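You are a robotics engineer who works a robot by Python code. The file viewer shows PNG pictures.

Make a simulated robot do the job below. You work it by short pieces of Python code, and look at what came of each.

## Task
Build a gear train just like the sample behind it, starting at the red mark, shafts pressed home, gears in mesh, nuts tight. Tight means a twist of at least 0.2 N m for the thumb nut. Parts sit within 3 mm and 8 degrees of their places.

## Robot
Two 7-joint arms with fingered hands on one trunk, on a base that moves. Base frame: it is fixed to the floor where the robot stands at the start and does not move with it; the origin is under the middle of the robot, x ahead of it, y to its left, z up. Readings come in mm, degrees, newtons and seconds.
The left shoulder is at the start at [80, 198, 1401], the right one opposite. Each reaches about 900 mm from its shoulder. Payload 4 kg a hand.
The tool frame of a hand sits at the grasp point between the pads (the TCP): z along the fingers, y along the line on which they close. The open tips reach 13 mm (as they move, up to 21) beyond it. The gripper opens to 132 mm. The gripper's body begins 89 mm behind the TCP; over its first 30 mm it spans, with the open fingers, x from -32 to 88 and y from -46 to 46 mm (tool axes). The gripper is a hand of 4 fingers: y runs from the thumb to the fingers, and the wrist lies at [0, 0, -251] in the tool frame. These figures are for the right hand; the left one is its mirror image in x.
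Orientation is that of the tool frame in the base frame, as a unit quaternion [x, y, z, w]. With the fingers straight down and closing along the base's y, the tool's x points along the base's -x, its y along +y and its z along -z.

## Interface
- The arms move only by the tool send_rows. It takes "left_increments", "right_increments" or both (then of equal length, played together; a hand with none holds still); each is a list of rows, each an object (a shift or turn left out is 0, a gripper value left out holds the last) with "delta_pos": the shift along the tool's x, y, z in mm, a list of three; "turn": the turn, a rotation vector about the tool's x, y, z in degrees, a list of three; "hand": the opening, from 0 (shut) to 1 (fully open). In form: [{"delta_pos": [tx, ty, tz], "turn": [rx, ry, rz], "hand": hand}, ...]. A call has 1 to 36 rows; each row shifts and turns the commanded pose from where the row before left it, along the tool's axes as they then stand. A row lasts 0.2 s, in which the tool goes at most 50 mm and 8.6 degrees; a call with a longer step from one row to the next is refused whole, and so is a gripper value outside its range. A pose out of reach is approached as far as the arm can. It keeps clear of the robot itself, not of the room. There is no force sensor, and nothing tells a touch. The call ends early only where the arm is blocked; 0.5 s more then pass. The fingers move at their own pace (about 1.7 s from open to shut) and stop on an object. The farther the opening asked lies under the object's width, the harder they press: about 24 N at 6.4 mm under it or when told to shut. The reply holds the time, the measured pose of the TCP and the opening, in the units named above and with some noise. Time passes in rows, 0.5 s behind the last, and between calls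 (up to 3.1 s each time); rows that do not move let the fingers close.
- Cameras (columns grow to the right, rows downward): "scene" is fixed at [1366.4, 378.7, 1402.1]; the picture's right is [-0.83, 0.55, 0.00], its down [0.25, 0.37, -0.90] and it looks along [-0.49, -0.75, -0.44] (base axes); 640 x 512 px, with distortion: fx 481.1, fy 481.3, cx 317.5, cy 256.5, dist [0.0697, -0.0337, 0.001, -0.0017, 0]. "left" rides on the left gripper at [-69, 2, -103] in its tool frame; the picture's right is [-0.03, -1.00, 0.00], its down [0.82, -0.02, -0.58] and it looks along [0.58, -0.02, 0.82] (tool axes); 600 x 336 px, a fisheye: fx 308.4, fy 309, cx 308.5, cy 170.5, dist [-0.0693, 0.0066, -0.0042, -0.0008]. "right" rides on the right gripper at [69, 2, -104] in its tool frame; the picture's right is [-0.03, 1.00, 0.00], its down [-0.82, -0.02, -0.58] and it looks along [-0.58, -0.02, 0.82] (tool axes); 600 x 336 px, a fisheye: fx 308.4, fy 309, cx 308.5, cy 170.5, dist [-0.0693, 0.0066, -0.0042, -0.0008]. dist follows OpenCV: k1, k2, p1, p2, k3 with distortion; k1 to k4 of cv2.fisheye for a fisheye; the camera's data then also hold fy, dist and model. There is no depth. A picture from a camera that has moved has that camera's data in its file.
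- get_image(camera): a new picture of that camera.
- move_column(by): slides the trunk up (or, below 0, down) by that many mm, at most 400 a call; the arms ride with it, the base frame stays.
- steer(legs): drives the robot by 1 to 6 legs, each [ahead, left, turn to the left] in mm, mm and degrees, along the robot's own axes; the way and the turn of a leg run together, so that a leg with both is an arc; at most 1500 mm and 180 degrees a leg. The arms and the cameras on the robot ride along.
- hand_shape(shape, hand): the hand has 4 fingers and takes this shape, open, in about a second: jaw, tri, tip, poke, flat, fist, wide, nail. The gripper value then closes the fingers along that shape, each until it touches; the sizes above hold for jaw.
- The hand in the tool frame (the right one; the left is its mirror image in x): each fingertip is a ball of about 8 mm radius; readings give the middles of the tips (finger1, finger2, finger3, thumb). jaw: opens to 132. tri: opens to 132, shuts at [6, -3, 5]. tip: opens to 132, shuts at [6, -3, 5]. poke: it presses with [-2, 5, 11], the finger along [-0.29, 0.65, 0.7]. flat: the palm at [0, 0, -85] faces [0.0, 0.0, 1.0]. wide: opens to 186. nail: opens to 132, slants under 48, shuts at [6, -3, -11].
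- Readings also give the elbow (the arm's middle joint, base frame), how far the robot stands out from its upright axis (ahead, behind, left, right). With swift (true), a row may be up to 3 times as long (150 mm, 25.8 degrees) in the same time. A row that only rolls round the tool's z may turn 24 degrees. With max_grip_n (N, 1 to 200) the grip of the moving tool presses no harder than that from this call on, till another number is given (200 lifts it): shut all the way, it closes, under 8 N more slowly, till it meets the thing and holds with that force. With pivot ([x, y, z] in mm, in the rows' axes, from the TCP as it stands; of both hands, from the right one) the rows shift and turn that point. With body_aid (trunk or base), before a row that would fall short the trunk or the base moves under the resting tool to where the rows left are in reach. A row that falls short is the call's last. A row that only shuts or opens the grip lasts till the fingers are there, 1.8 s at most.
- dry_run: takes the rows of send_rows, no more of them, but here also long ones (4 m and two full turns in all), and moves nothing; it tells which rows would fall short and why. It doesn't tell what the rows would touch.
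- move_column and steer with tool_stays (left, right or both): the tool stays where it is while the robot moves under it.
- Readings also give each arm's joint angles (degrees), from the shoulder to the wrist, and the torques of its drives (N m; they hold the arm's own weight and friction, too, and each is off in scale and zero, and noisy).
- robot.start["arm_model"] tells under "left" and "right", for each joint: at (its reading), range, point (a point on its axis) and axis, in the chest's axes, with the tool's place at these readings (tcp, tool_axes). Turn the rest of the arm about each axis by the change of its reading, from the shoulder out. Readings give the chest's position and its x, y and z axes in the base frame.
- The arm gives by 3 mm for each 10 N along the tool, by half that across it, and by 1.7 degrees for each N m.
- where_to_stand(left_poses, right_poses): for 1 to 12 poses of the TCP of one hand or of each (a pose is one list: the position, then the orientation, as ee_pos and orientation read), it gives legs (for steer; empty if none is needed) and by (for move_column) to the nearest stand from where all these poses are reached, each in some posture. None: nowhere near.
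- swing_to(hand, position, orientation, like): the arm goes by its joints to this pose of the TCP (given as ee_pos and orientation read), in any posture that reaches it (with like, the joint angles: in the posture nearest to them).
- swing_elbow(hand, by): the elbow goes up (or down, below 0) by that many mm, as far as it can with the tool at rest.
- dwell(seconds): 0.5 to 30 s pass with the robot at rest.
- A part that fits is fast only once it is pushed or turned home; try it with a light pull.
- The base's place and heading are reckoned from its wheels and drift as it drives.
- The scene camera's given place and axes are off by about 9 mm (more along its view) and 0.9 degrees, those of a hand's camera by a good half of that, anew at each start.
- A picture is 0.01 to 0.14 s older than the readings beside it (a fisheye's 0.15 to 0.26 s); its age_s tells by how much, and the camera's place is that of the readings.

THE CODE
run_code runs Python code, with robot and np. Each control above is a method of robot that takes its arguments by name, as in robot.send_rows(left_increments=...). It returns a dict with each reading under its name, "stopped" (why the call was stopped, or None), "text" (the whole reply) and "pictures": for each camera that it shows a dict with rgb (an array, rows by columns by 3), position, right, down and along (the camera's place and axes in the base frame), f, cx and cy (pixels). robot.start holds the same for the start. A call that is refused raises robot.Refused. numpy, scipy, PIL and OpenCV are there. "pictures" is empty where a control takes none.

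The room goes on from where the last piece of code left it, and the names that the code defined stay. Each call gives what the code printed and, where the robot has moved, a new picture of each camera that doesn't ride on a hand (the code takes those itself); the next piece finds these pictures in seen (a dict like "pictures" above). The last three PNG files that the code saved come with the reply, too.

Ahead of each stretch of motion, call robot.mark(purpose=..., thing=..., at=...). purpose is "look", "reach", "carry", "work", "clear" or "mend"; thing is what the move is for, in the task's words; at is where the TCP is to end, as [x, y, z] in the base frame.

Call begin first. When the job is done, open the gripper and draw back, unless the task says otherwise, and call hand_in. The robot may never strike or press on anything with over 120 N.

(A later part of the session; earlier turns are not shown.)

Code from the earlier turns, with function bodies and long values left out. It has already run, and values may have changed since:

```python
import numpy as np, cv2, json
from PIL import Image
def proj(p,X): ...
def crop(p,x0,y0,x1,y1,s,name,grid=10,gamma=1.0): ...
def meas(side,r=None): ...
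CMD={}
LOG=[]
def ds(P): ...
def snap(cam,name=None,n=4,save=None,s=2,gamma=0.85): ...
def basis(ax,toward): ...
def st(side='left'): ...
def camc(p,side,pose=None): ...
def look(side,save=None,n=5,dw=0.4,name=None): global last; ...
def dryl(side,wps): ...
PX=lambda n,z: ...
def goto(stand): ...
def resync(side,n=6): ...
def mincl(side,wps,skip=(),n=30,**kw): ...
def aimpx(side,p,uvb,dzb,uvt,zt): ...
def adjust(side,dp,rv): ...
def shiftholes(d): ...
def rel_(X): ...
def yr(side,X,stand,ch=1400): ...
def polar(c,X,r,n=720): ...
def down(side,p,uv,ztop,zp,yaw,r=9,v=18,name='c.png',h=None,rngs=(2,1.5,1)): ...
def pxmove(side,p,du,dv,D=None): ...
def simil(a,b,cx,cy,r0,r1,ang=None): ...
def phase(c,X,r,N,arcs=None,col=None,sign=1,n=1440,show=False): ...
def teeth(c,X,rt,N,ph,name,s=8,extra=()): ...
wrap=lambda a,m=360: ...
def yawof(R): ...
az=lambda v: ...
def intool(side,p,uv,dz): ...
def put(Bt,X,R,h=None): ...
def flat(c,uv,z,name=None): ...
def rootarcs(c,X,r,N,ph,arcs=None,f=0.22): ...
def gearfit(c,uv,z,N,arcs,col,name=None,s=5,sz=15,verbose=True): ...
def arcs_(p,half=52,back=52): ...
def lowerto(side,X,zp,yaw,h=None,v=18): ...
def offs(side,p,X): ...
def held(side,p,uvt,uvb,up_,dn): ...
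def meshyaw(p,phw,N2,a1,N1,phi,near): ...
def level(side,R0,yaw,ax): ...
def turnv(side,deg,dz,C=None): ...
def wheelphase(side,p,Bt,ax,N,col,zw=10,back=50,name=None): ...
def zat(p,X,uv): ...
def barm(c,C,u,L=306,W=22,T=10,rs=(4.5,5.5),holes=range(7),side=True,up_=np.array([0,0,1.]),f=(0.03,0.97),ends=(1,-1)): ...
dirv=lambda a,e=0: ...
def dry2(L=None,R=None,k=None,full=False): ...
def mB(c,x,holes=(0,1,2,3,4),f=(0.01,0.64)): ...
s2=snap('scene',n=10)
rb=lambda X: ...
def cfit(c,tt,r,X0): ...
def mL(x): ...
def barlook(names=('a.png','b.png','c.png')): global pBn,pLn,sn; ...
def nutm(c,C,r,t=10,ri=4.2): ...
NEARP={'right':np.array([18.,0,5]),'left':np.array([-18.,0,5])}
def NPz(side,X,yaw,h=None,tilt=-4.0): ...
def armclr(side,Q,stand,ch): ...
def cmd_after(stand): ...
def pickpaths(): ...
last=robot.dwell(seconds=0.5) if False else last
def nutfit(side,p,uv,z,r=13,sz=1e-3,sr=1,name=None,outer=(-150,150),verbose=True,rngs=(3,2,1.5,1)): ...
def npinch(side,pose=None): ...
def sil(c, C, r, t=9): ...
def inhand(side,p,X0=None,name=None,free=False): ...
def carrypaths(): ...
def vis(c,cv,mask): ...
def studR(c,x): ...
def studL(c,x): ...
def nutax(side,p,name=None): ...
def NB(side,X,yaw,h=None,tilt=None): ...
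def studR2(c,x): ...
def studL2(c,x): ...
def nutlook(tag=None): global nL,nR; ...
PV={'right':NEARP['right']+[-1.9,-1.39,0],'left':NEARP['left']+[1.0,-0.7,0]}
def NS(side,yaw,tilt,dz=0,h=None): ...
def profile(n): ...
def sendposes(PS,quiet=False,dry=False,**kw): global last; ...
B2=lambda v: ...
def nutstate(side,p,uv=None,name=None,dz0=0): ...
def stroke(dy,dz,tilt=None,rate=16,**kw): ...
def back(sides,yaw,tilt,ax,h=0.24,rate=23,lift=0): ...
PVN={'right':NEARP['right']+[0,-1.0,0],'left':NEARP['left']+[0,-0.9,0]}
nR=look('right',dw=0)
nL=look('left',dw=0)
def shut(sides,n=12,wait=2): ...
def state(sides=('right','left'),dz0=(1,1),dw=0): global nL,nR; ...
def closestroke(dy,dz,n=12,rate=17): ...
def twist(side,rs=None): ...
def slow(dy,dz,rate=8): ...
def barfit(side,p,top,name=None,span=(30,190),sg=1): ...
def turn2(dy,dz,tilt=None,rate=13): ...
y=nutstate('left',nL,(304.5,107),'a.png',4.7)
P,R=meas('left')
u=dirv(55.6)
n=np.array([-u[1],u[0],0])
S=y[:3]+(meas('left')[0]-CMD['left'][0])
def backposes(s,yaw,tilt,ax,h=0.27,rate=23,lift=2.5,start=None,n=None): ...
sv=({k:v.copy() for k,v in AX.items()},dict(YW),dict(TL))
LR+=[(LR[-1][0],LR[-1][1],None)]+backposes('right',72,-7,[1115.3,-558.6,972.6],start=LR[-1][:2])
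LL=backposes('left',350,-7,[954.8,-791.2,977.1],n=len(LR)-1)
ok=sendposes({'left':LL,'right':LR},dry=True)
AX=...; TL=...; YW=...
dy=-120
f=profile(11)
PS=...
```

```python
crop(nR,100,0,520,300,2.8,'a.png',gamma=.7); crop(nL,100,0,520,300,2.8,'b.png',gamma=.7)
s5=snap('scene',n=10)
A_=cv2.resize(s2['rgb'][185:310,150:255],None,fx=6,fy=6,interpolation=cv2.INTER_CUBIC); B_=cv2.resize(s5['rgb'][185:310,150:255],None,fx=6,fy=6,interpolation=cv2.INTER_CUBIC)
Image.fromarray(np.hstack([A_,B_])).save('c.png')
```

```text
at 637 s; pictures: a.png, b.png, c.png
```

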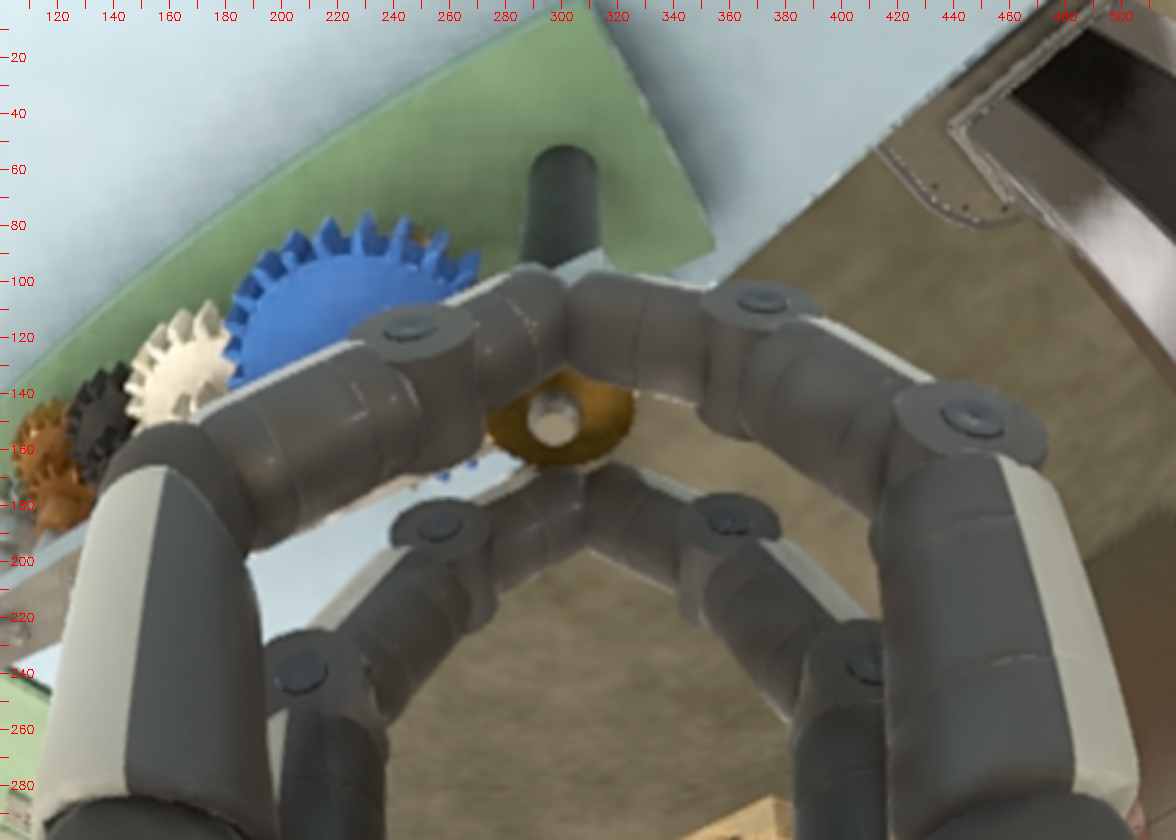

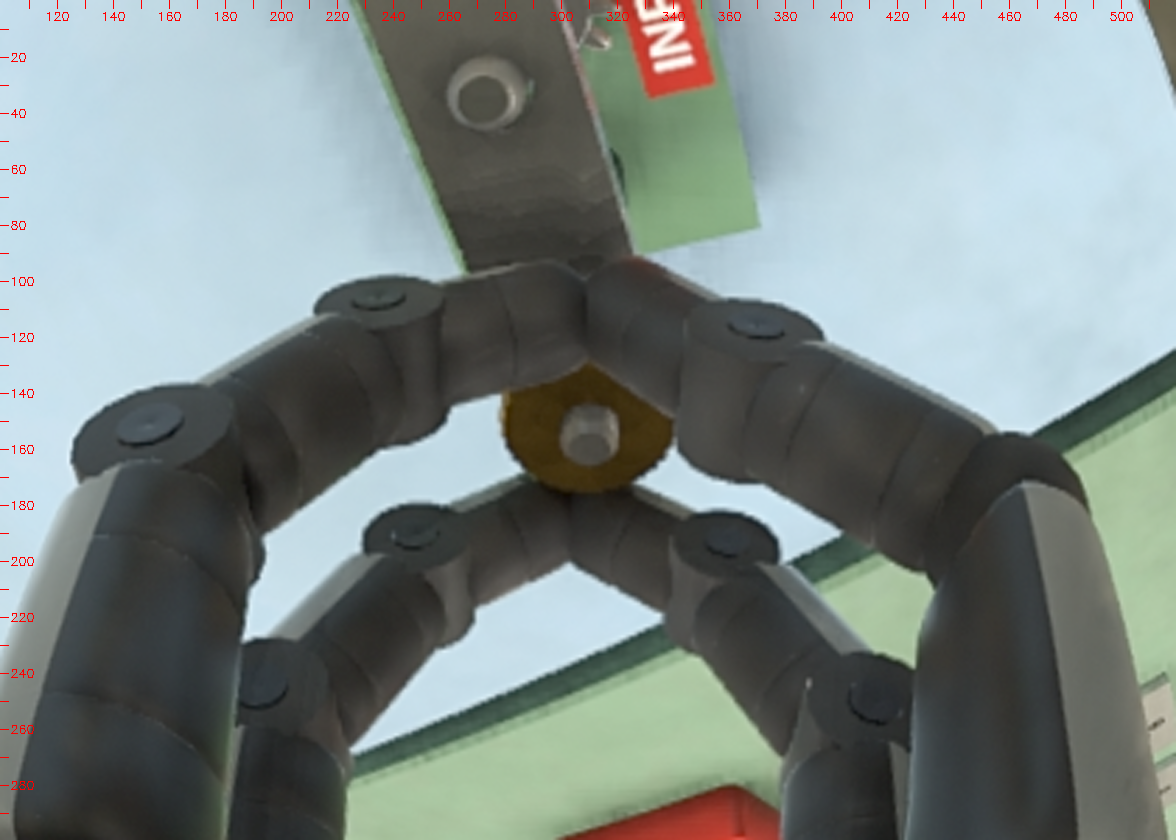

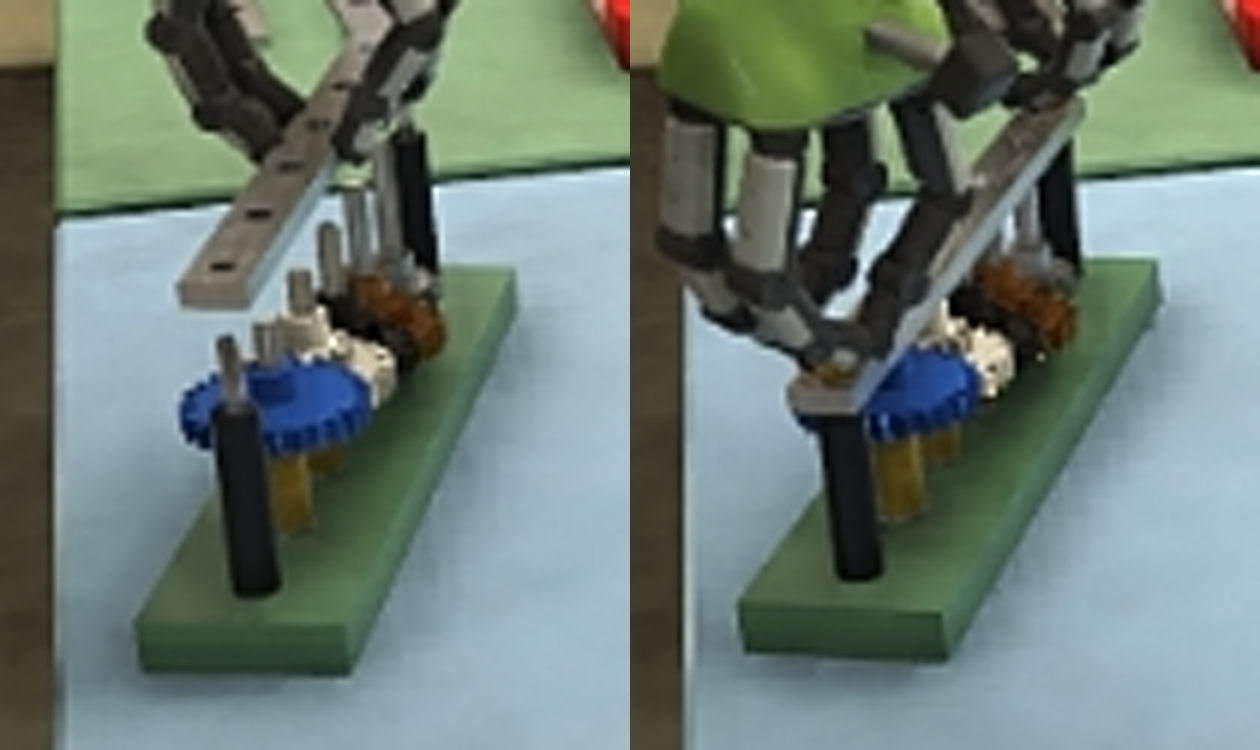

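```python
robot.mark(purpose='mend',thing='thumb nuts',at=CMD['right'][0].round(0).tolist())
sendposes({s:[(CMD[s][0],CMD[s][1],0.32),(CMD[s][0],CMD[s][1],None)] for s in CMD})
nR=look('right','r.png'); nL=look('left','l.png',dw=0); st('right'); st('left')
s5=snap('scene',n=10)
A_=cv2.resize(s2['rgb'][185:310,150:255],None,fx=6,fy=6,interpolation=cv2.INTER_CUBIC); B_=cv2.resize(s5['rgb'][185:310,150:255],None,fx=6,fy=6,interpolation=cv2.INTER_CUBIC)
Image.fromarray(np.hstack([A_,B_])).save('c.png')
```

```text
t 638.8 stopped None
left [ 945.  -803.7  981.5] err [ 4.82 -3.01 -2.16] [-0.28 -0.25  0.45] w 42.3 q [40.8, 15.3, 23.8, 73.3, 129.0, 133.7, 49.6] tq [0.09, 13.75, 12.79, 5.9, -0.07, -0.22, 0.0]
  tips tri [[-17.6, 29.6, 5.6], [18.5, 29.1, 4.8], [17.3, -28.5, 5.1], [-17.9, -28.9, 4.5]]
right [1122.2 -577.2  982.9] err [-2.05 -3.92  4.44] [0.08 0.06 0.19] w 41.8 q [-56.6, 22.0, 32.2, 49.9, 141.4, 127.7, -29.5] tq [-0.71, 22.82, 17.2, 6.97, 0.11, -0.22, 0.26]
  tips tip [[18.2, 28.8, 4.3], [-18.2, 28.6, 5.1], [-18.1, -29.5, 4.4], [19.0, -30.3, 5.5]]
t 639.3 cam-tool [1122.35 -576.98  984.3 ] rd-cmd [-2.05 -3.72  4.54] tq [-0.81, 22.6, 17.26, 7.05] w 41.8 tipz [4.3, 5.1, 4.4, 5.5] ch 1418.8
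t 639.3 cam-tool [ 946.41 -802.52  980.88] rd-cmd [ 4.92 -2.81 -2.16] tq [0.2, 13.72, 12.82, 5.76] w 42.3 tipz [5.6, 4.8, 5.1, 4.5] ch 1418.8
at 639 s; pictures: scene, r.png, l.png, c.png
```

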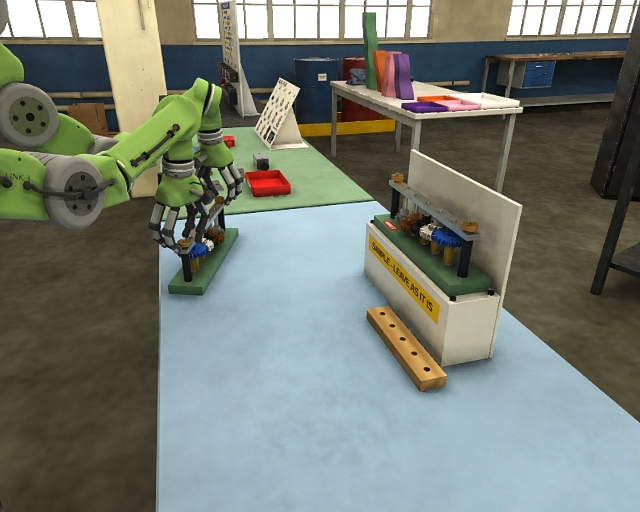

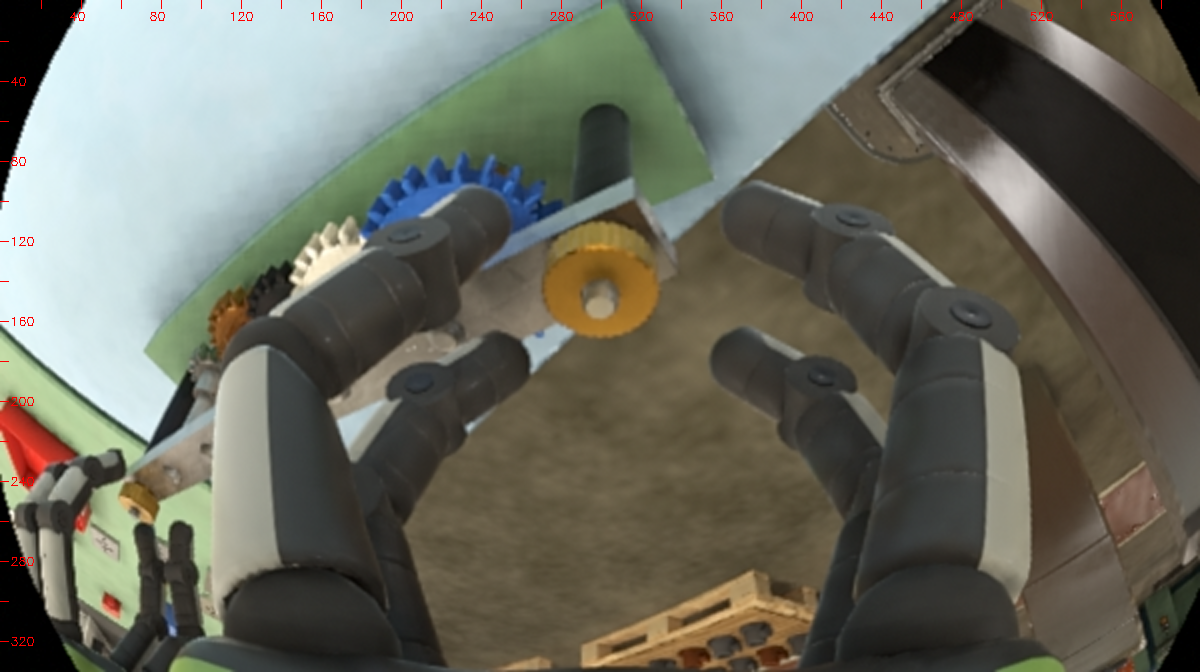

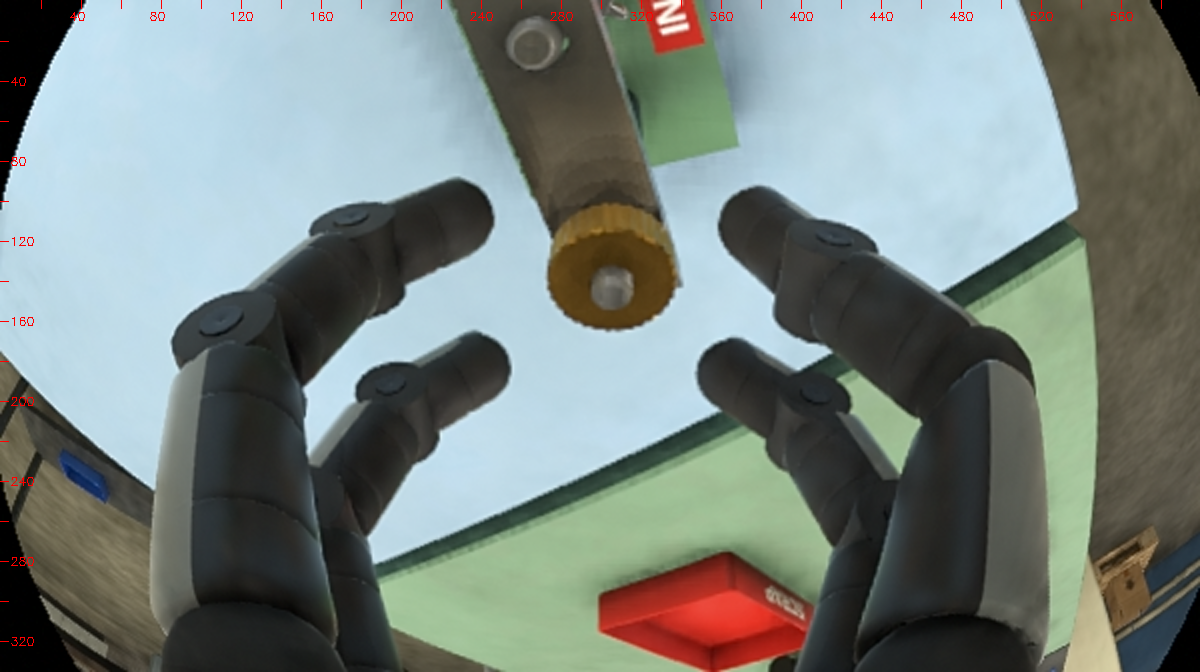

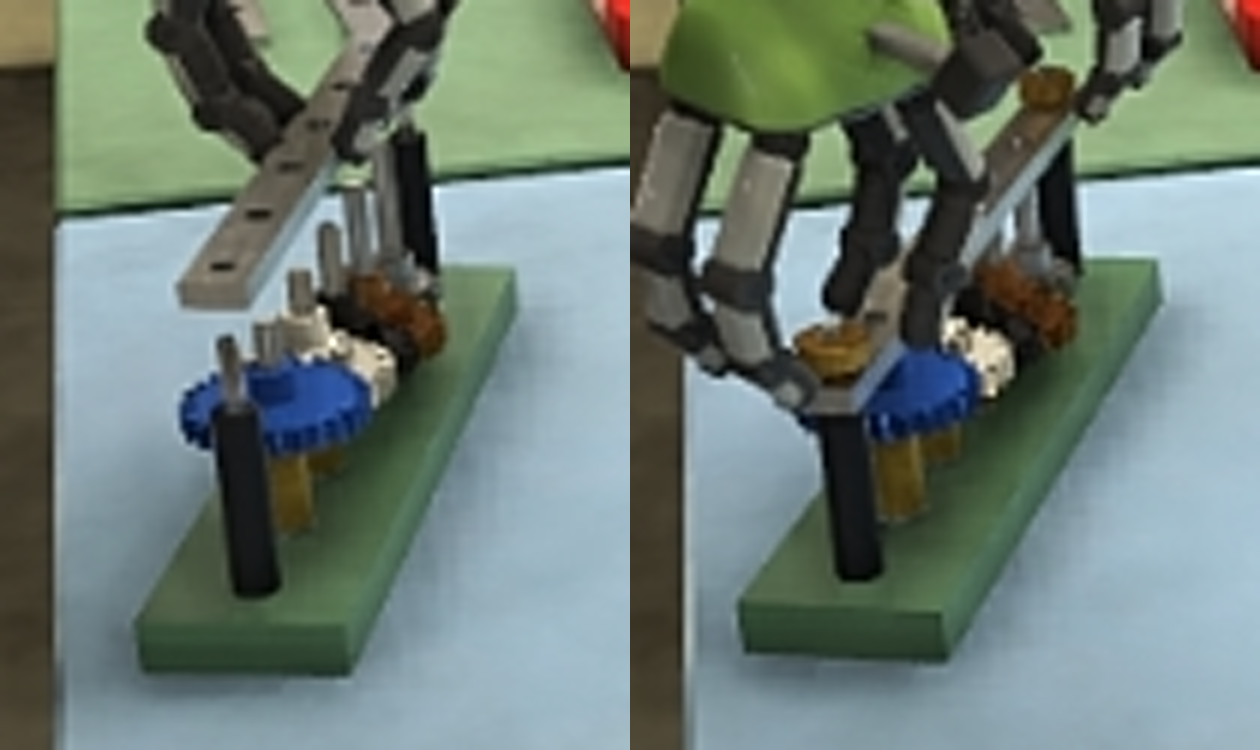

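```python
oR=nutstate('right',nR,(300.3,144),'a.png',5); oL=nutstate('left',nL,(306,138),'b.png',5)
print(ds(oR),ds(oL),'row az',az(oR-oL) if callable(az) else '', 'moved',oR[:2]-AX['right'][:2],oL[:2]-AX['left'][:2])
crop(nR,45,215,110,275,14,'c.png',gamma=0.7)
```

```text
right top in pinch [-16.15  -3.8   -1.41] top [1120.22 -573.68  974.67] stud above nut 4.59 rms 0.31
left top in pinch [12.12 -1.01 -2.2 ] top [ 945.31 -798.46  980.16] stud above nut 4.69 rms 0.30
[ 60.67 451.43] [166.55 187.03] row az 52.11076078949838 moved [  4.42 -15.48] [-9.69 -6.66]
at 639 s; pictures: a.png, b.png, c.png
```

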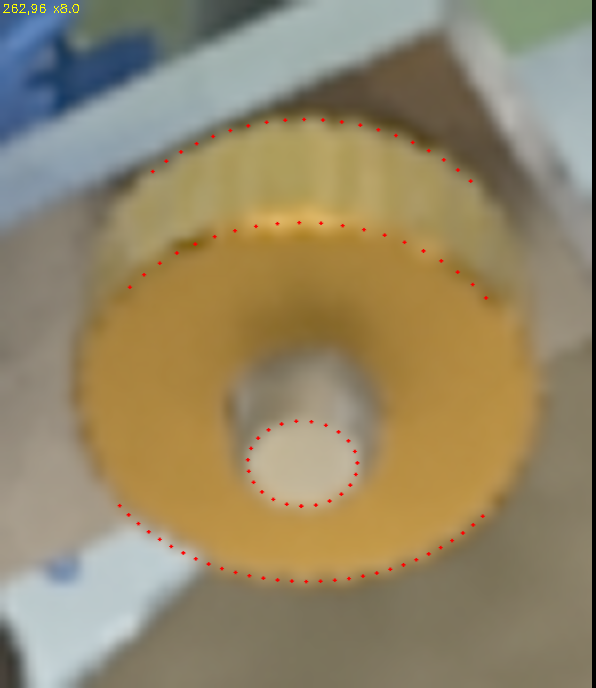

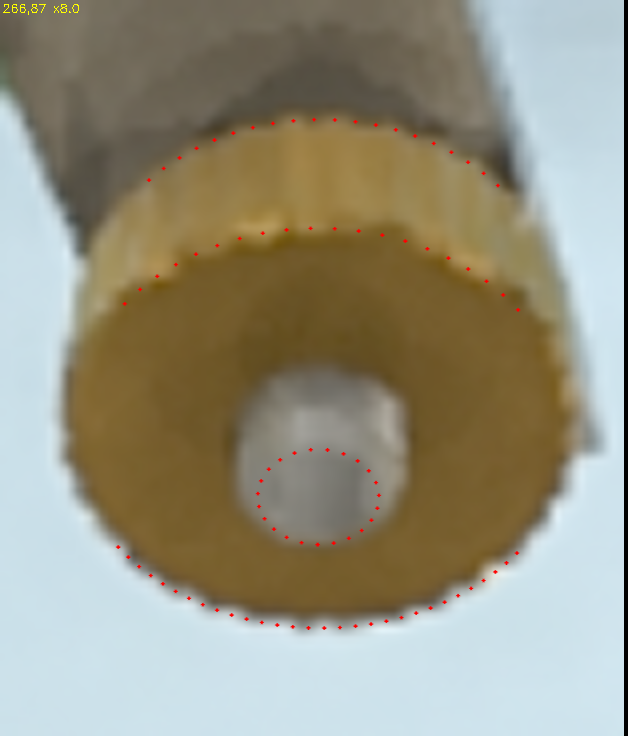

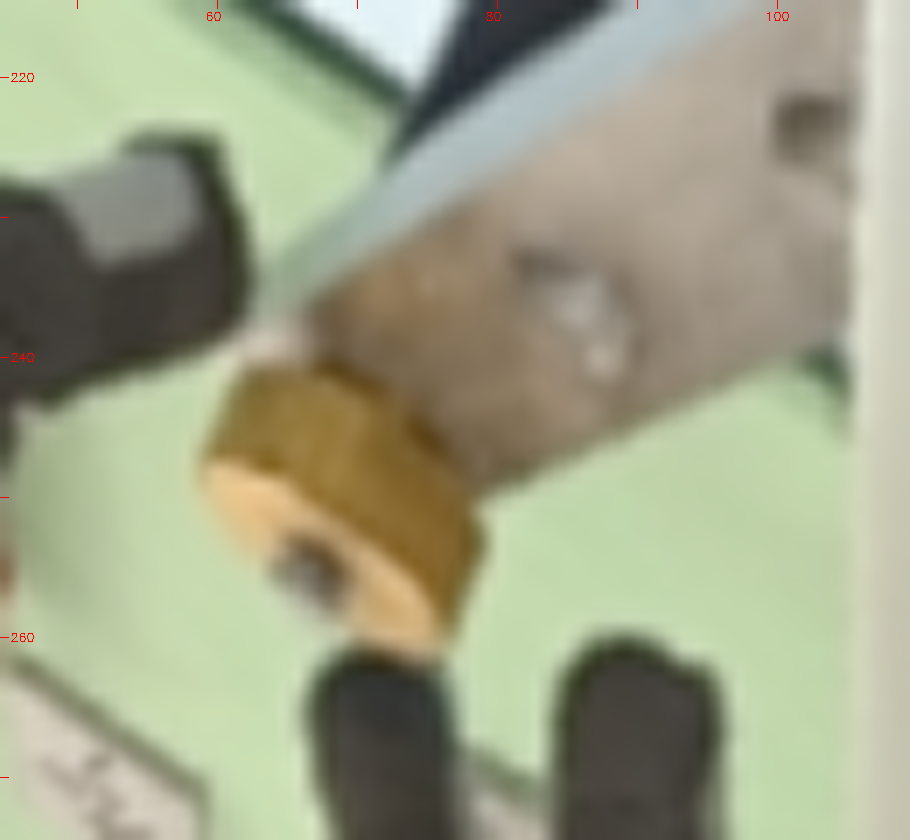

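```python
robot.mark(purpose='mend',thing='thumb nuts',at=[1120,-574,976])
PVN={'right':NEARP['right']+[0.2,-0.9,0],'left':NEARP['left']+[-0.2,-0.9,0]}
for s in PV: PV[s]=PVN[s].copy()
LR=backposes('right',80,-4,[*oR[:2],971.2],rate=15,lift=3); LL=backposes('left',268,-4,[*oL[:2],976.3],n=len(LR)-1,lift=3)
ok=sendposes({'left':LL,'right':LR},dry=True); print(ok,len(LR))
if ok is True:
    sendposes({'left':LL,'right':LR},swift=True); o=state(dz0=(4.8,4.8),dw=0.5); crop(snap('scene',n=10),160,185,245,300,8,'c.png',gamma=0.8)
    for s in ('left','right'): print(s,twist(s))
```

```text
True 12
t 642.4 stopped None
left [ 942.9 -816.8  981.1] err [ 3.97 -1.69 -1.46] [-0.28 -0.09  0.25] w 35.4 q [41.3, 22.0, 18.8, 69.8, 124.4, 137.7, 83.6] tq [0.27, 13.89, 13.67, 6.26, -0.12, -0.04, -0.04]
  tips tri [[-17.5, 26.5, 5.0], [18.8, 25.1, 4.8], [18.0, -25.2, 4.4], [-17.9, -26.6, 5.2]]
right [1125.4 -558.8  982.2] err [-1.84 -1.51  4.74] [ 0.01  0.09 -0.02] w 34.8 q [-59.3, 20.7, 48.8, 26.7, 135.2, 124.1, -154.1] tq [-0.39, 22.13, 18.08, 7.25, 0.0, -0.06, 0.24]
  tips tip [[18.4, 26.4, 5.2], [-18.4, 26.3, 5.2], [-18.4, -25.8, 4.9], [18.8, -25.6, 6.0]]
t 642.9 cam-tool [1125.6  -561.25  982.39] rd-cmd [-1.94 -1.61  5.04] tq [-0.75, 22.2, 18.14, 7.26] w 34.8 tipz [5.2, 5.2, 4.9, 6.0] ch 1418.8
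right top in pinch [ 1.86 -1.58 -3.08] top [1120.01 -575.66  974.16] stud above nut 5.07 rms 0.33
t 642.9 cam-tool [ 945.09 -817.76  981.25] rd-cmd [ 3.77 -2.19 -0.96] tq [0.31, 14.14, 13.18, 5.97] w 35.4 tipz [5.0, 4.8, 4.4, 5.2] ch 1418.8
left top in pinch [ 0.96 -1.19 -3.32] top [ 945.29 -799.43  979.69] stud above nut 4.99 rms 0.32
left twist 0.01 N m (cw), side force 0.1 N, dJ [ 0.01 -0.01 -0.01]
right twist 0.03 N m (cw), side force 0.5 N, dJ [ 0.01 -0.05  0.03]
at 643 s; pictures: scene, a.png, b.png, c.png
```

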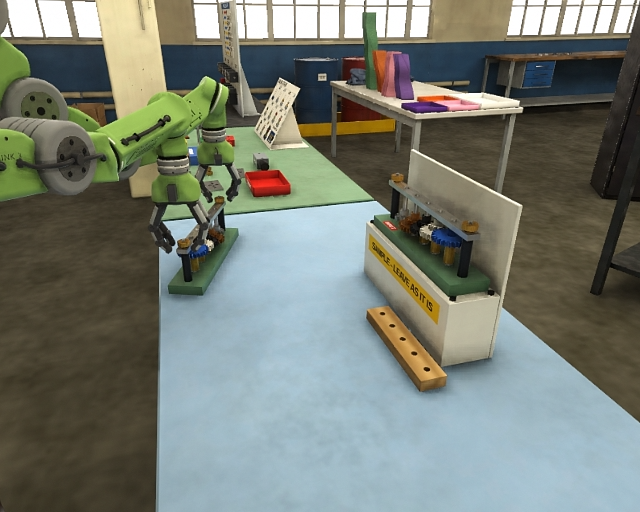

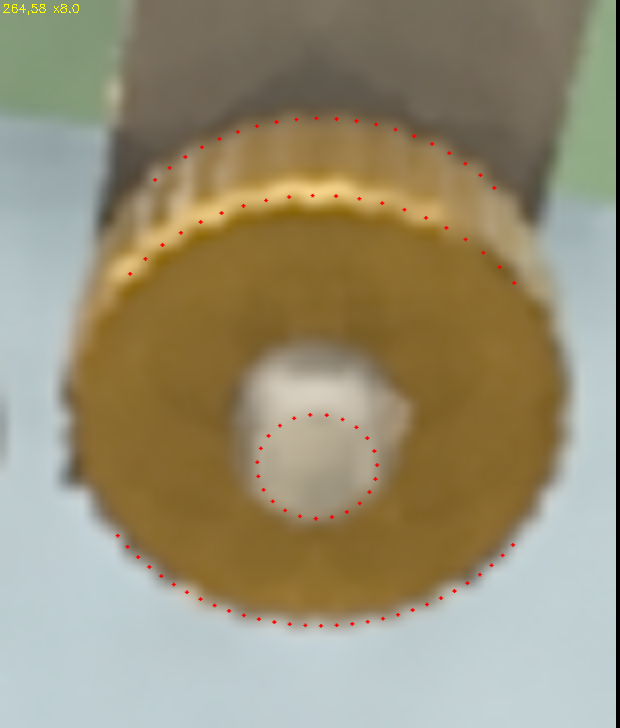

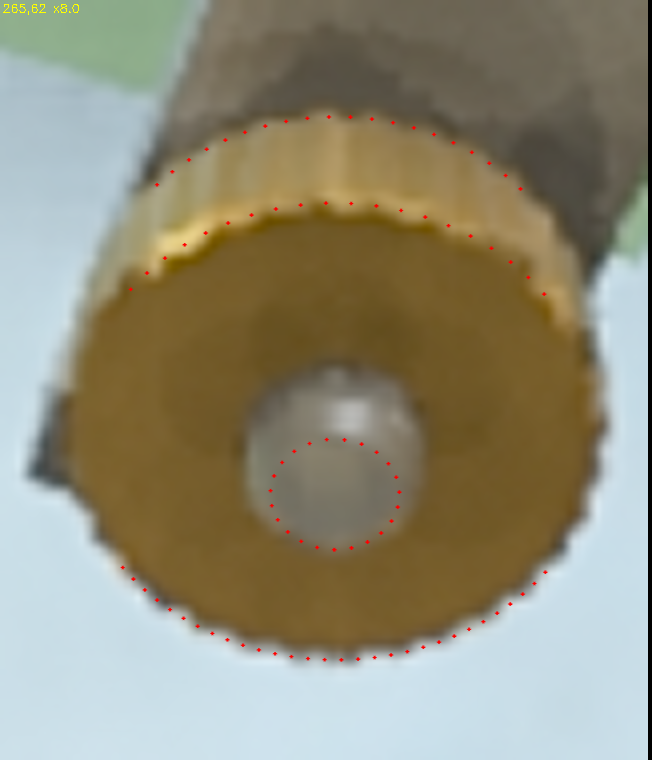

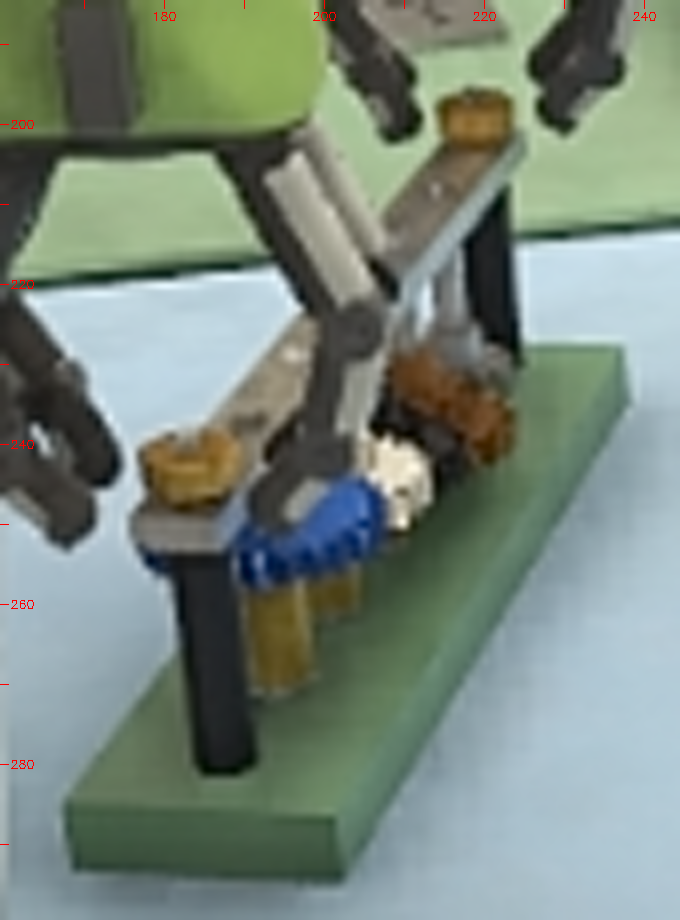

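```python
robot.mark(purpose='work',thing='thumb nuts',at=[1125,-560,976])
AX['right']=np.r_[o['right'][:2],970.6]; AX['left']=np.r_[o['left'][:2],976.0]
sendposes({s:[NS(s,YW[s],TL[s],0,0.21),NS(s,YW[s],TL[s])] for s in AX},quiet=True)
o=state(dz0=(5,5))
ok=all(abs((CMD[s][1].T@(o[s][:3]-npinch(s)))[0])<0.9 for s in o); print(ok)
def twistnow(n=2):
    global last
    rs=[last]
    print(' | '.join('%s %s'%(s,twist(s,rs)) for s in ('left','right')))
if ok:
    sendposes({s:[NS(s,YW[s],TL[s],0,0.0)]+[NS(s,YW[s],TL[s])]*4 for s in AX},max_grip_n=17); twistnow()
    g0=state(dz0=(5,5)); g0R,g0L=nR,nL
    sendposes({s:[NS(s,YW[s]-a,TL[s]) for a in (2,4,6)] for s in AX}); 
    for s in YW: YW[s]-=6
    twistnow(); o=state(dz0=(5,5))
```

```text
t 643.8 cam-tool [1125.63 -563.2   981.83] rd-cmd [-2.12 -3.03  5.04] tq [-0.53, 22.06, 18.36, 7.38] w 26.2 tipz [4.5, 5.5, 4.9, 5.8] ch 1418.8
right top in pinch [-0.36 -0.39 -3.81] top [1119.68 -575.18  974.44] stud above nut 5.31 rms 0.31
t 643.8 cam-tool [ 944.67 -819.78  980.47] rd-cmd [ 4.59 -3.92 -1.96] tq [-0.19, 13.9, 12.89, 6.3] w 25.9 tipz [4.4, 3.1, 3.9, 5.3] ch 1418.8
left top in pinch [-1.02 -0.14 -3.87] top [ 944.9  -798.16  979.8 ] stud above nut 5.49 rms 0.31
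False
at 644 s; pictures: scene, a.png, b.png
```

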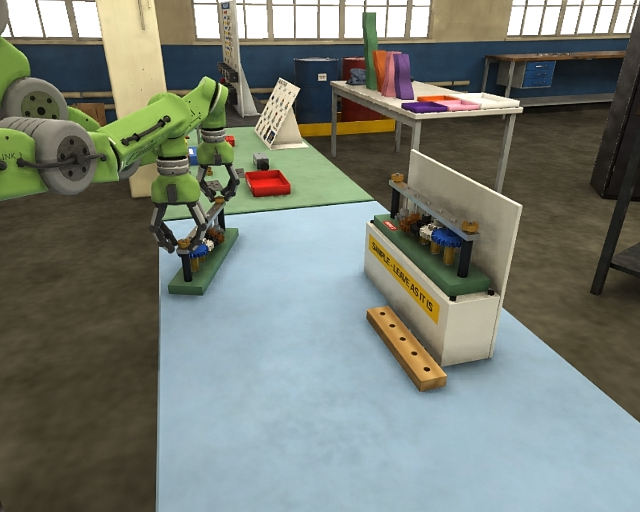

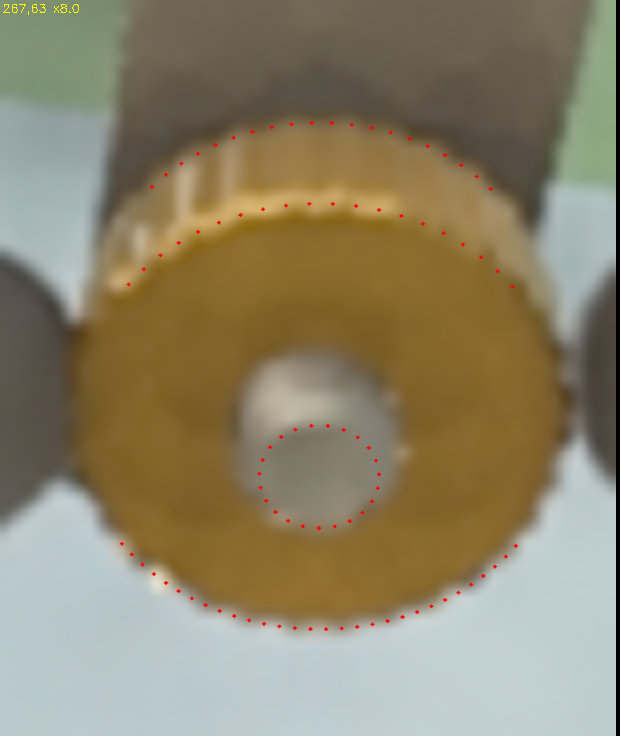

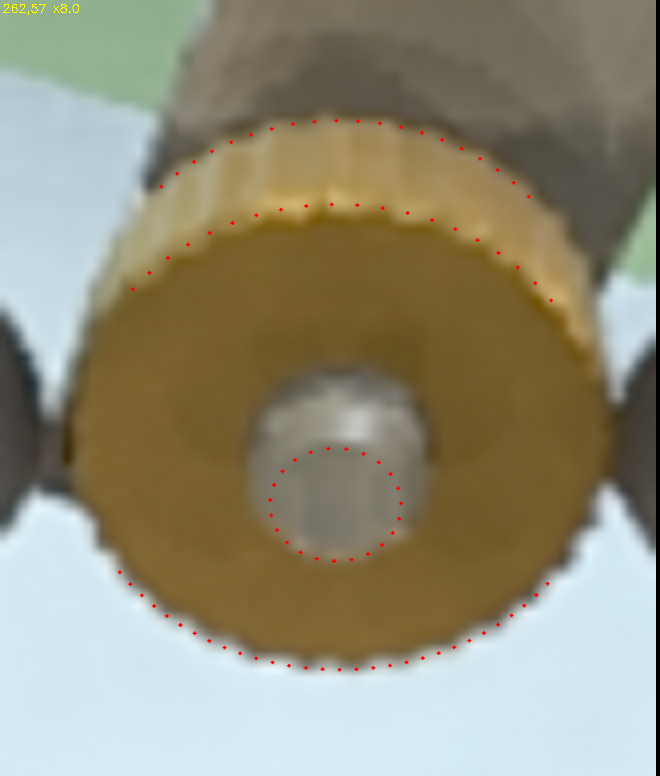

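```python
AX['left']=np.r_[945.05,-798.7,976.0]
sendposes({s:[NS(s,YW[s],TL[s]),NS(s,YW[s],TL[s],0,0.0)]+[NS(s,YW[s],TL[s])]*3 for s in AX},max_grip_n=17); twistnow()
g0=state(dz0=(5.2,5.2)); g0R,g0L=nR,nL
if all(abs((CMD[s][1].T@(g0[s][:3]-npinch(s)))[0])<1.6 for s in g0):
    sendposes({s:[NS(s,YW[s]-a,TL[s]) for a in (2,4,6)] for s in AX})
    for s in YW: YW[s]-=6
    twistnow(); o=state(dz0=(5.2,5.2))
```

```text
t 645.5 stopped None
right [1125.2 -561.2  980.2] err [-1.82 -1.93  3.34] [-0.12 -0.12 -0.12] w 14.1 q [-59.5, 21.4, 48.0, 26.5, 135.6, 123.7, -153.6] tq [-0.7, 24.0, 18.39, 7.4, -0.05, -0.23, 0.28]
  tips tip [[18.4, 16.3, 4.9], [-17.5, 5.4, 4.0], [-18.7, -4.8, 4.2], [19.4, -19.0, 5.7]]
left [ 943.4 -817.3  980.6] err [ 4.73 -1.95 -1.66] [-0.03 -0.05  0.16] w 15.1 q [41.3, 22.2, 18.6, 69.6, 124.5, 137.5, 83.6] tq [0.61, 14.8, 13.42, 6.54, -0.3, -0.25, -0.04]
  tips tri [[-18.2, 17.1, 4.4], [18.4, 3.9, 3.6], [18.5, -4.4, 3.2], [-18.0, -20.2, 5.3]]
left twist -0.02 N m (cw), side force 0.8 N, dJ [-0.2  -0.14  0.01] | right twist 0.03 N m (cw), side force 1.1 N, dJ [-0.01 -0.16  0.04]
t 645.5 cam-tool [1125.49 -562.77  981.38] rd-cmd [-1.82 -1.93  3.34] tq [-0.7, 24.0, 18.39, 7.4] w 14.1 tipz [4.9, 4.0, 4.2, 5.7] ch 1419.0
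right top in pinch [ 0.   -0.73 -4.18] top [1119.81 -575.67  974.79] stud above nut 5.18 rms 0.30
t 645.5 cam-tool [ 943.09 -818.13  979.36] rd-cmd [ 4.73 -1.95 -1.66] tq [0.61, 14.8, 13.42, 6.54] w 15.1 tipz [4.4, 3.6, 3.2, 5.3] ch 1419.0
left top in pinch [ 0.28 -1.01 -3.66] top [ 945.09 -798.94  979.68] stud above nut 5.39 rms 0.32
t 646.4 stopped None
right [1126.5 -563.3  981.1] err [-2.2  -3.2   4.24] [-0.01 -0.2   0.11] w 14.5 q [-59.5, 21.5, 47.3, 27.5, 135.6, 124.4, -148.2] tq [-1.03, 22.42, 17.81, 6.6, -0.05, 0.54, 0.4]
  tips tip [[18.4, 16.3, 4.9], [-18.5, 5.1, 4.6], [-18.4, -4.8, 4.0], [18.4, -18.5, 4.8]]
left [ 939.9 -818.3  978.7] err [ 2.93 -3.71 -3.56] [ 0.15 -0.2   0.56] w 14.2 q [41.5, 22.1, 19.1, 69.1, 125.5, 137.0, 78.4] tq [0.73, 15.44, 14.49, 6.66, -0.49, -0.39, -0.08]
  tips tri [[-18.3, 16.1, 4.8], [18.4, 3.9, 3.6], [18.5, -4.4, 3.2], [-18.5, -18.5, 5.0]]
left twist 0.01 N m (cw), side force 1.6 N, dJ [-0.39 -0.28 -0.03] | right twist 0.18 N m (cw), side force 3.2 N, dJ [-0.01  0.61  0.16]
t 646.4 cam-tool [1127.1  -562.61  980.31] rd-cmd [-2.2  -3.2   4.24] tq [-1.03, 22.42, 17.81, 6.6] w 14.5 tipz [4.9, 4.6, 4.0, 4.8] ch 1419.6
right top in pinch [ 0.12 -0.75 -4.86] top [1119.74 -575.81  975.46] stud above nut 5.08 rms 0.30
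t 646.4 cam-tool [ 942.49 -816.97  980.48] rd-cmd [ 2.93 -3.71 -3.56] tq [0.73, 15.44, 14.49, 6.66] w 14.2 tipz [4.8, 3.6, 3.2, 5.0] ch 1419.6
left top in pinch [ 0.1  -1.42 -4.22] top [ 945.53 -798.92  980.23] stud above nut 5.10 rms 0.31
at 646 s; pictures: scene, a.png, b.png
```

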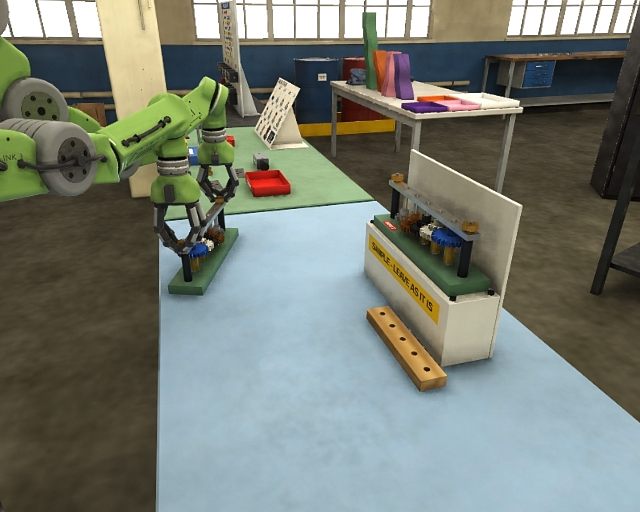

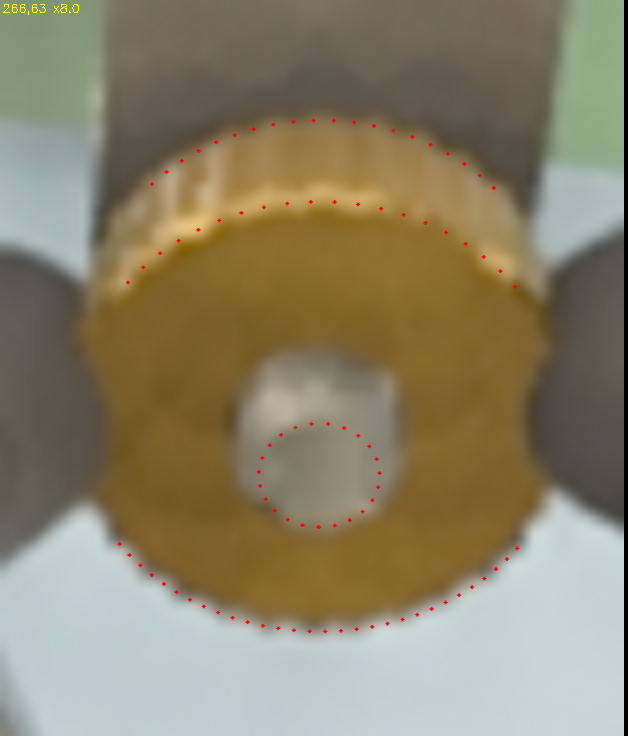

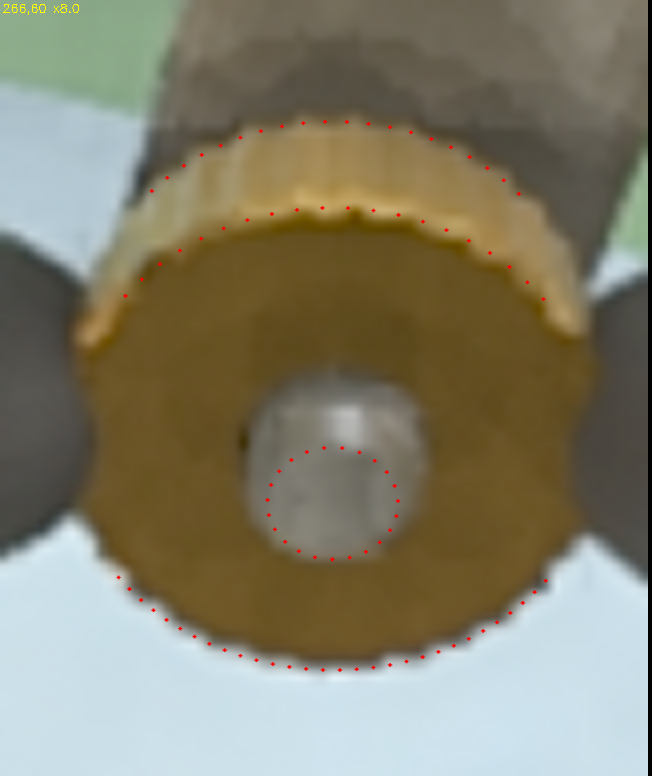

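```python
from scipy.ndimage import map_coordinates
def knurl(side,p,y,N=None,arc=(125,235)):
    c=camc(p,side); a=np.linspace(arc[0],arc[1],221); im=p['rgb'].astype(np.float32); g=im[:,:,0]-im[:,:,2]*0.0; v=0
    u_,v_=basis((0,0,1),c['position']-y[:3]); X=lambda r: y[:3]+r*(np.cos(np.radians(a))[:,None]*u_+np.sin(np.radians(a))[:,None]*v_)
    g=im[:,:,2]
    for r in np.arange(11.2,13.3,0.2):
        uv=proj(c,X(r)); v=v+map_coordinates(g,[uv[:,1],uv[:,0]],order=3)
    v=v-np.polyval(np.polyfit(a,v,6),a); w=np.hanning(len(a)); d=X(1)-y[:3]; th=np.arctan2(d[:,1],d[:,0])
    if N is None: return {n:round(abs((v*w*np.exp(1j*n*th)).sum())/w.sum(),1) for n in range(24,52,2)}
    z=(v*w*np.exp(1j*N*th)).sum()/w.sum(); return round(np.degrees(np.angle(z))/N,2),round(abs(z),1)
print(knurl('right',nR,o['right'])); print(knurl('left',nL,o['left']))
g1=o; g1R,g1L=nR,nL
sendposes({'right':[NS('right',YW['right']-a,TL['right']) for a in (1.2,2.5,3.8,5)],'left':[NS('left',YW['left']-a,TL['left'],-0.5) for a in (3,7.5,12,15)]})
YW['right']-=5; YW['left']-=15; AX['left']=AX['left']+[0,0,-0.5]
twistnow(); o=state(dz0=(5.2,5.2))
```

```text
{24: np.float64(3.8), 26: np.float64(7.0), 28: np.float64(19.9), 30: np.float64(40.5), 32: np.float64(51.4), 34: np.float64(41.6), 36: np.float64(21.6), 38: np.float64(7.0), 40: np.float64(2.9), 42: np.float64(3.4), 44: np.float64(3.6), 46: np.float64(2.8), 48: np.float64(1.0), 50: np.float64(2.9)}
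{24: np.float64(6.5), 26: np.float64(10.4), 28: np.float64(28.6), 30: np.float64(51.8), 32: np.float64(57.0), 34: np.float64(34.7), 36: np.float64(8.5), 38: np.float64(14.8), 40: np.float64(11.5), 42: np.float64(5.1), 44: np.float64(4.2), 46: np.float64(5.0), 48: np.float64(4.1), 50: np.float64(1.4)}
t 647.7 stopped None
right [1127.5 -562.9  980.5] err [-2.52 -1.99  3.64] [-0.18 -0.32  0.44] w 14.4 q [-59.3, 21.4, 46.8, 28.3, 135.7, 125.0, -144.0] tq [-0.5, 22.49, 17.8, 7.1, 0.02, 0.47, 0.45]
  tips tip [[18.4, 16.3, 4.9], [-18.5, 5.1, 4.6], [-18.4, -4.8, 4.0], [18.4, -18.5, 4.8]]
left [ 937.3 -814.   980.1] err [ 4.17 -2.04 -1.66] [-0.16 -0.13  0.92] w 14.1 q [41.4, 21.4, 20.3, 68.5, 127.4, 135.3, 65.2] tq [0.3, 14.02, 12.14, 5.41, 0.0, -0.11, -0.15]
  tips tri [[-18.0, 15.8, 4.3], [18.4, 3.9, 3.6], [18.5, -4.4, 3.2], [-19.3, -18.0, 5.0]]
left twist 0.10 N m (cw), side force 0.3 N, dJ [ 0.1  0.  -0.1] | right twist 0.22 N m (cw), side force 2.4 N, dJ [0.06 0.54 0.21]
t 647.7 cam-tool [1128.46 -565.03  981.46] rd-cmd [-2.52 -1.99  3.64] tq [-0.5, 22.49, 17.8, 7.1] w 14.4 tipz [4.9, 4.6, 4.0, 4.8] ch 1419.6
right top in pinch [-0.12 -0.88 -4.45] top [1120.   -575.64  975.06] stud above nut 5.44 rms 0.33
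t 647.7 cam-tool [ 938.22 -815.83  979.02] rd-cmd [ 4.17 -2.04 -1.66] tq [0.3, 14.02, 12.14, 5.41] w 14.1 tipz [4.3, 3.6, 3.2, 5.0] ch 1419.6
left top in pinch [-0.44 -1.41 -4.35] top [ 945.79 -798.6   979.82] stud above nut 5.09 rms 0.29
at 648 s; pictures: scene, a.png, b.png
```

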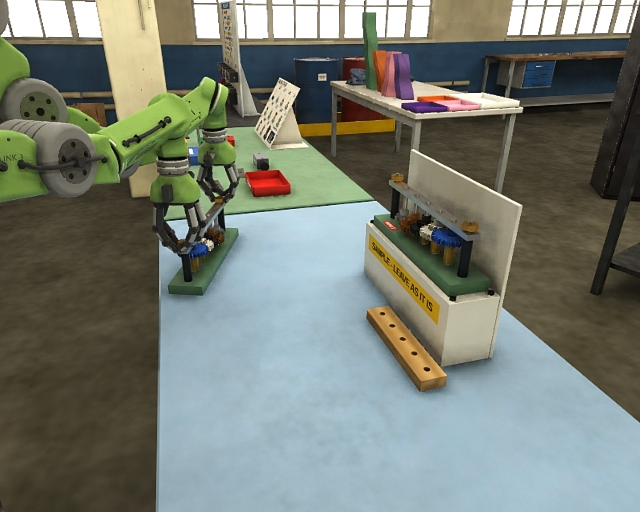

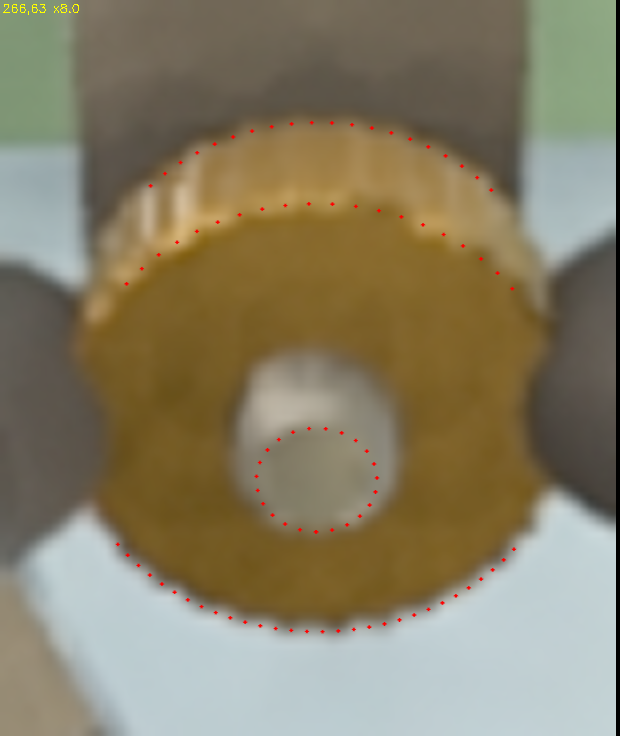

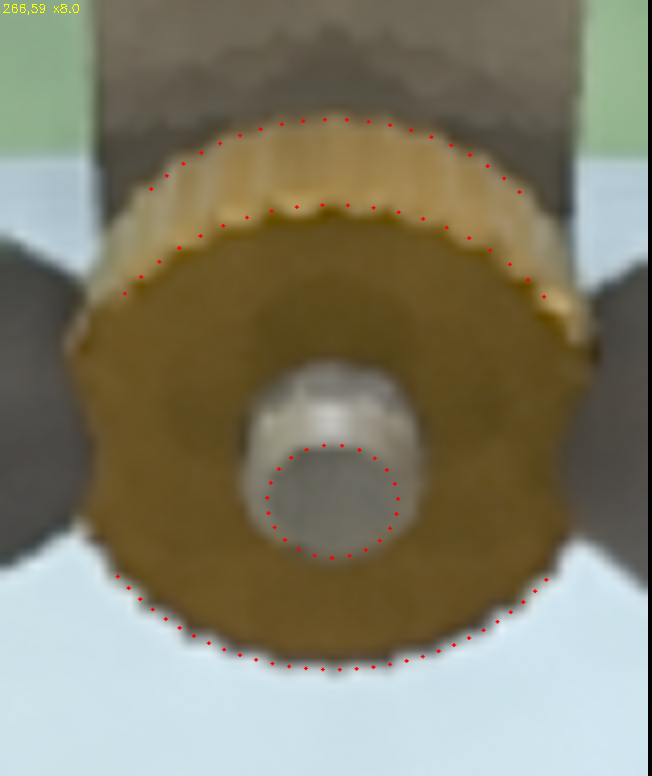

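```python
for s,ps in (('right',(g0R,g1R,nR)),('left',(g0L,g1L,nL))):
    print(s,[knurl(s,p,y[s],32) for p,y in zip(ps,(g0,g1,o))],'period 11.25')
g2=o; g2R,g2L=nR,nL
print([np.round(np.mean([r[s+'_joint torques'][6] for r in LOG if s+'_joint torques' in r and 562<r['t']<646]),3) for s in ('left','right')],[np.round(np.std([r[s+'_joint torques'][6] for r in LOG if s+'_joint torques' in r and 518<r['t']<570]),3) for s in ('left','right')])
```

```text
right [(np.float64(-5.38), np.float64(37.7)), (np.float64(3.8), np.float64(51.4)), (np.float64(4.94), np.float64(52.3))] period 11.25
left [(np.float64(3.47), np.float64(70.4)), (np.float64(1.43), np.float64(57.0)), (np.float64(1.76), np.float64(70.3))] period 11.25
[np.float64(-0.059), np.float64(0.247)] [np.float64(0.034), np.float64(0.017)]
at 648 s; pictures: none, as the robot has not moved
```

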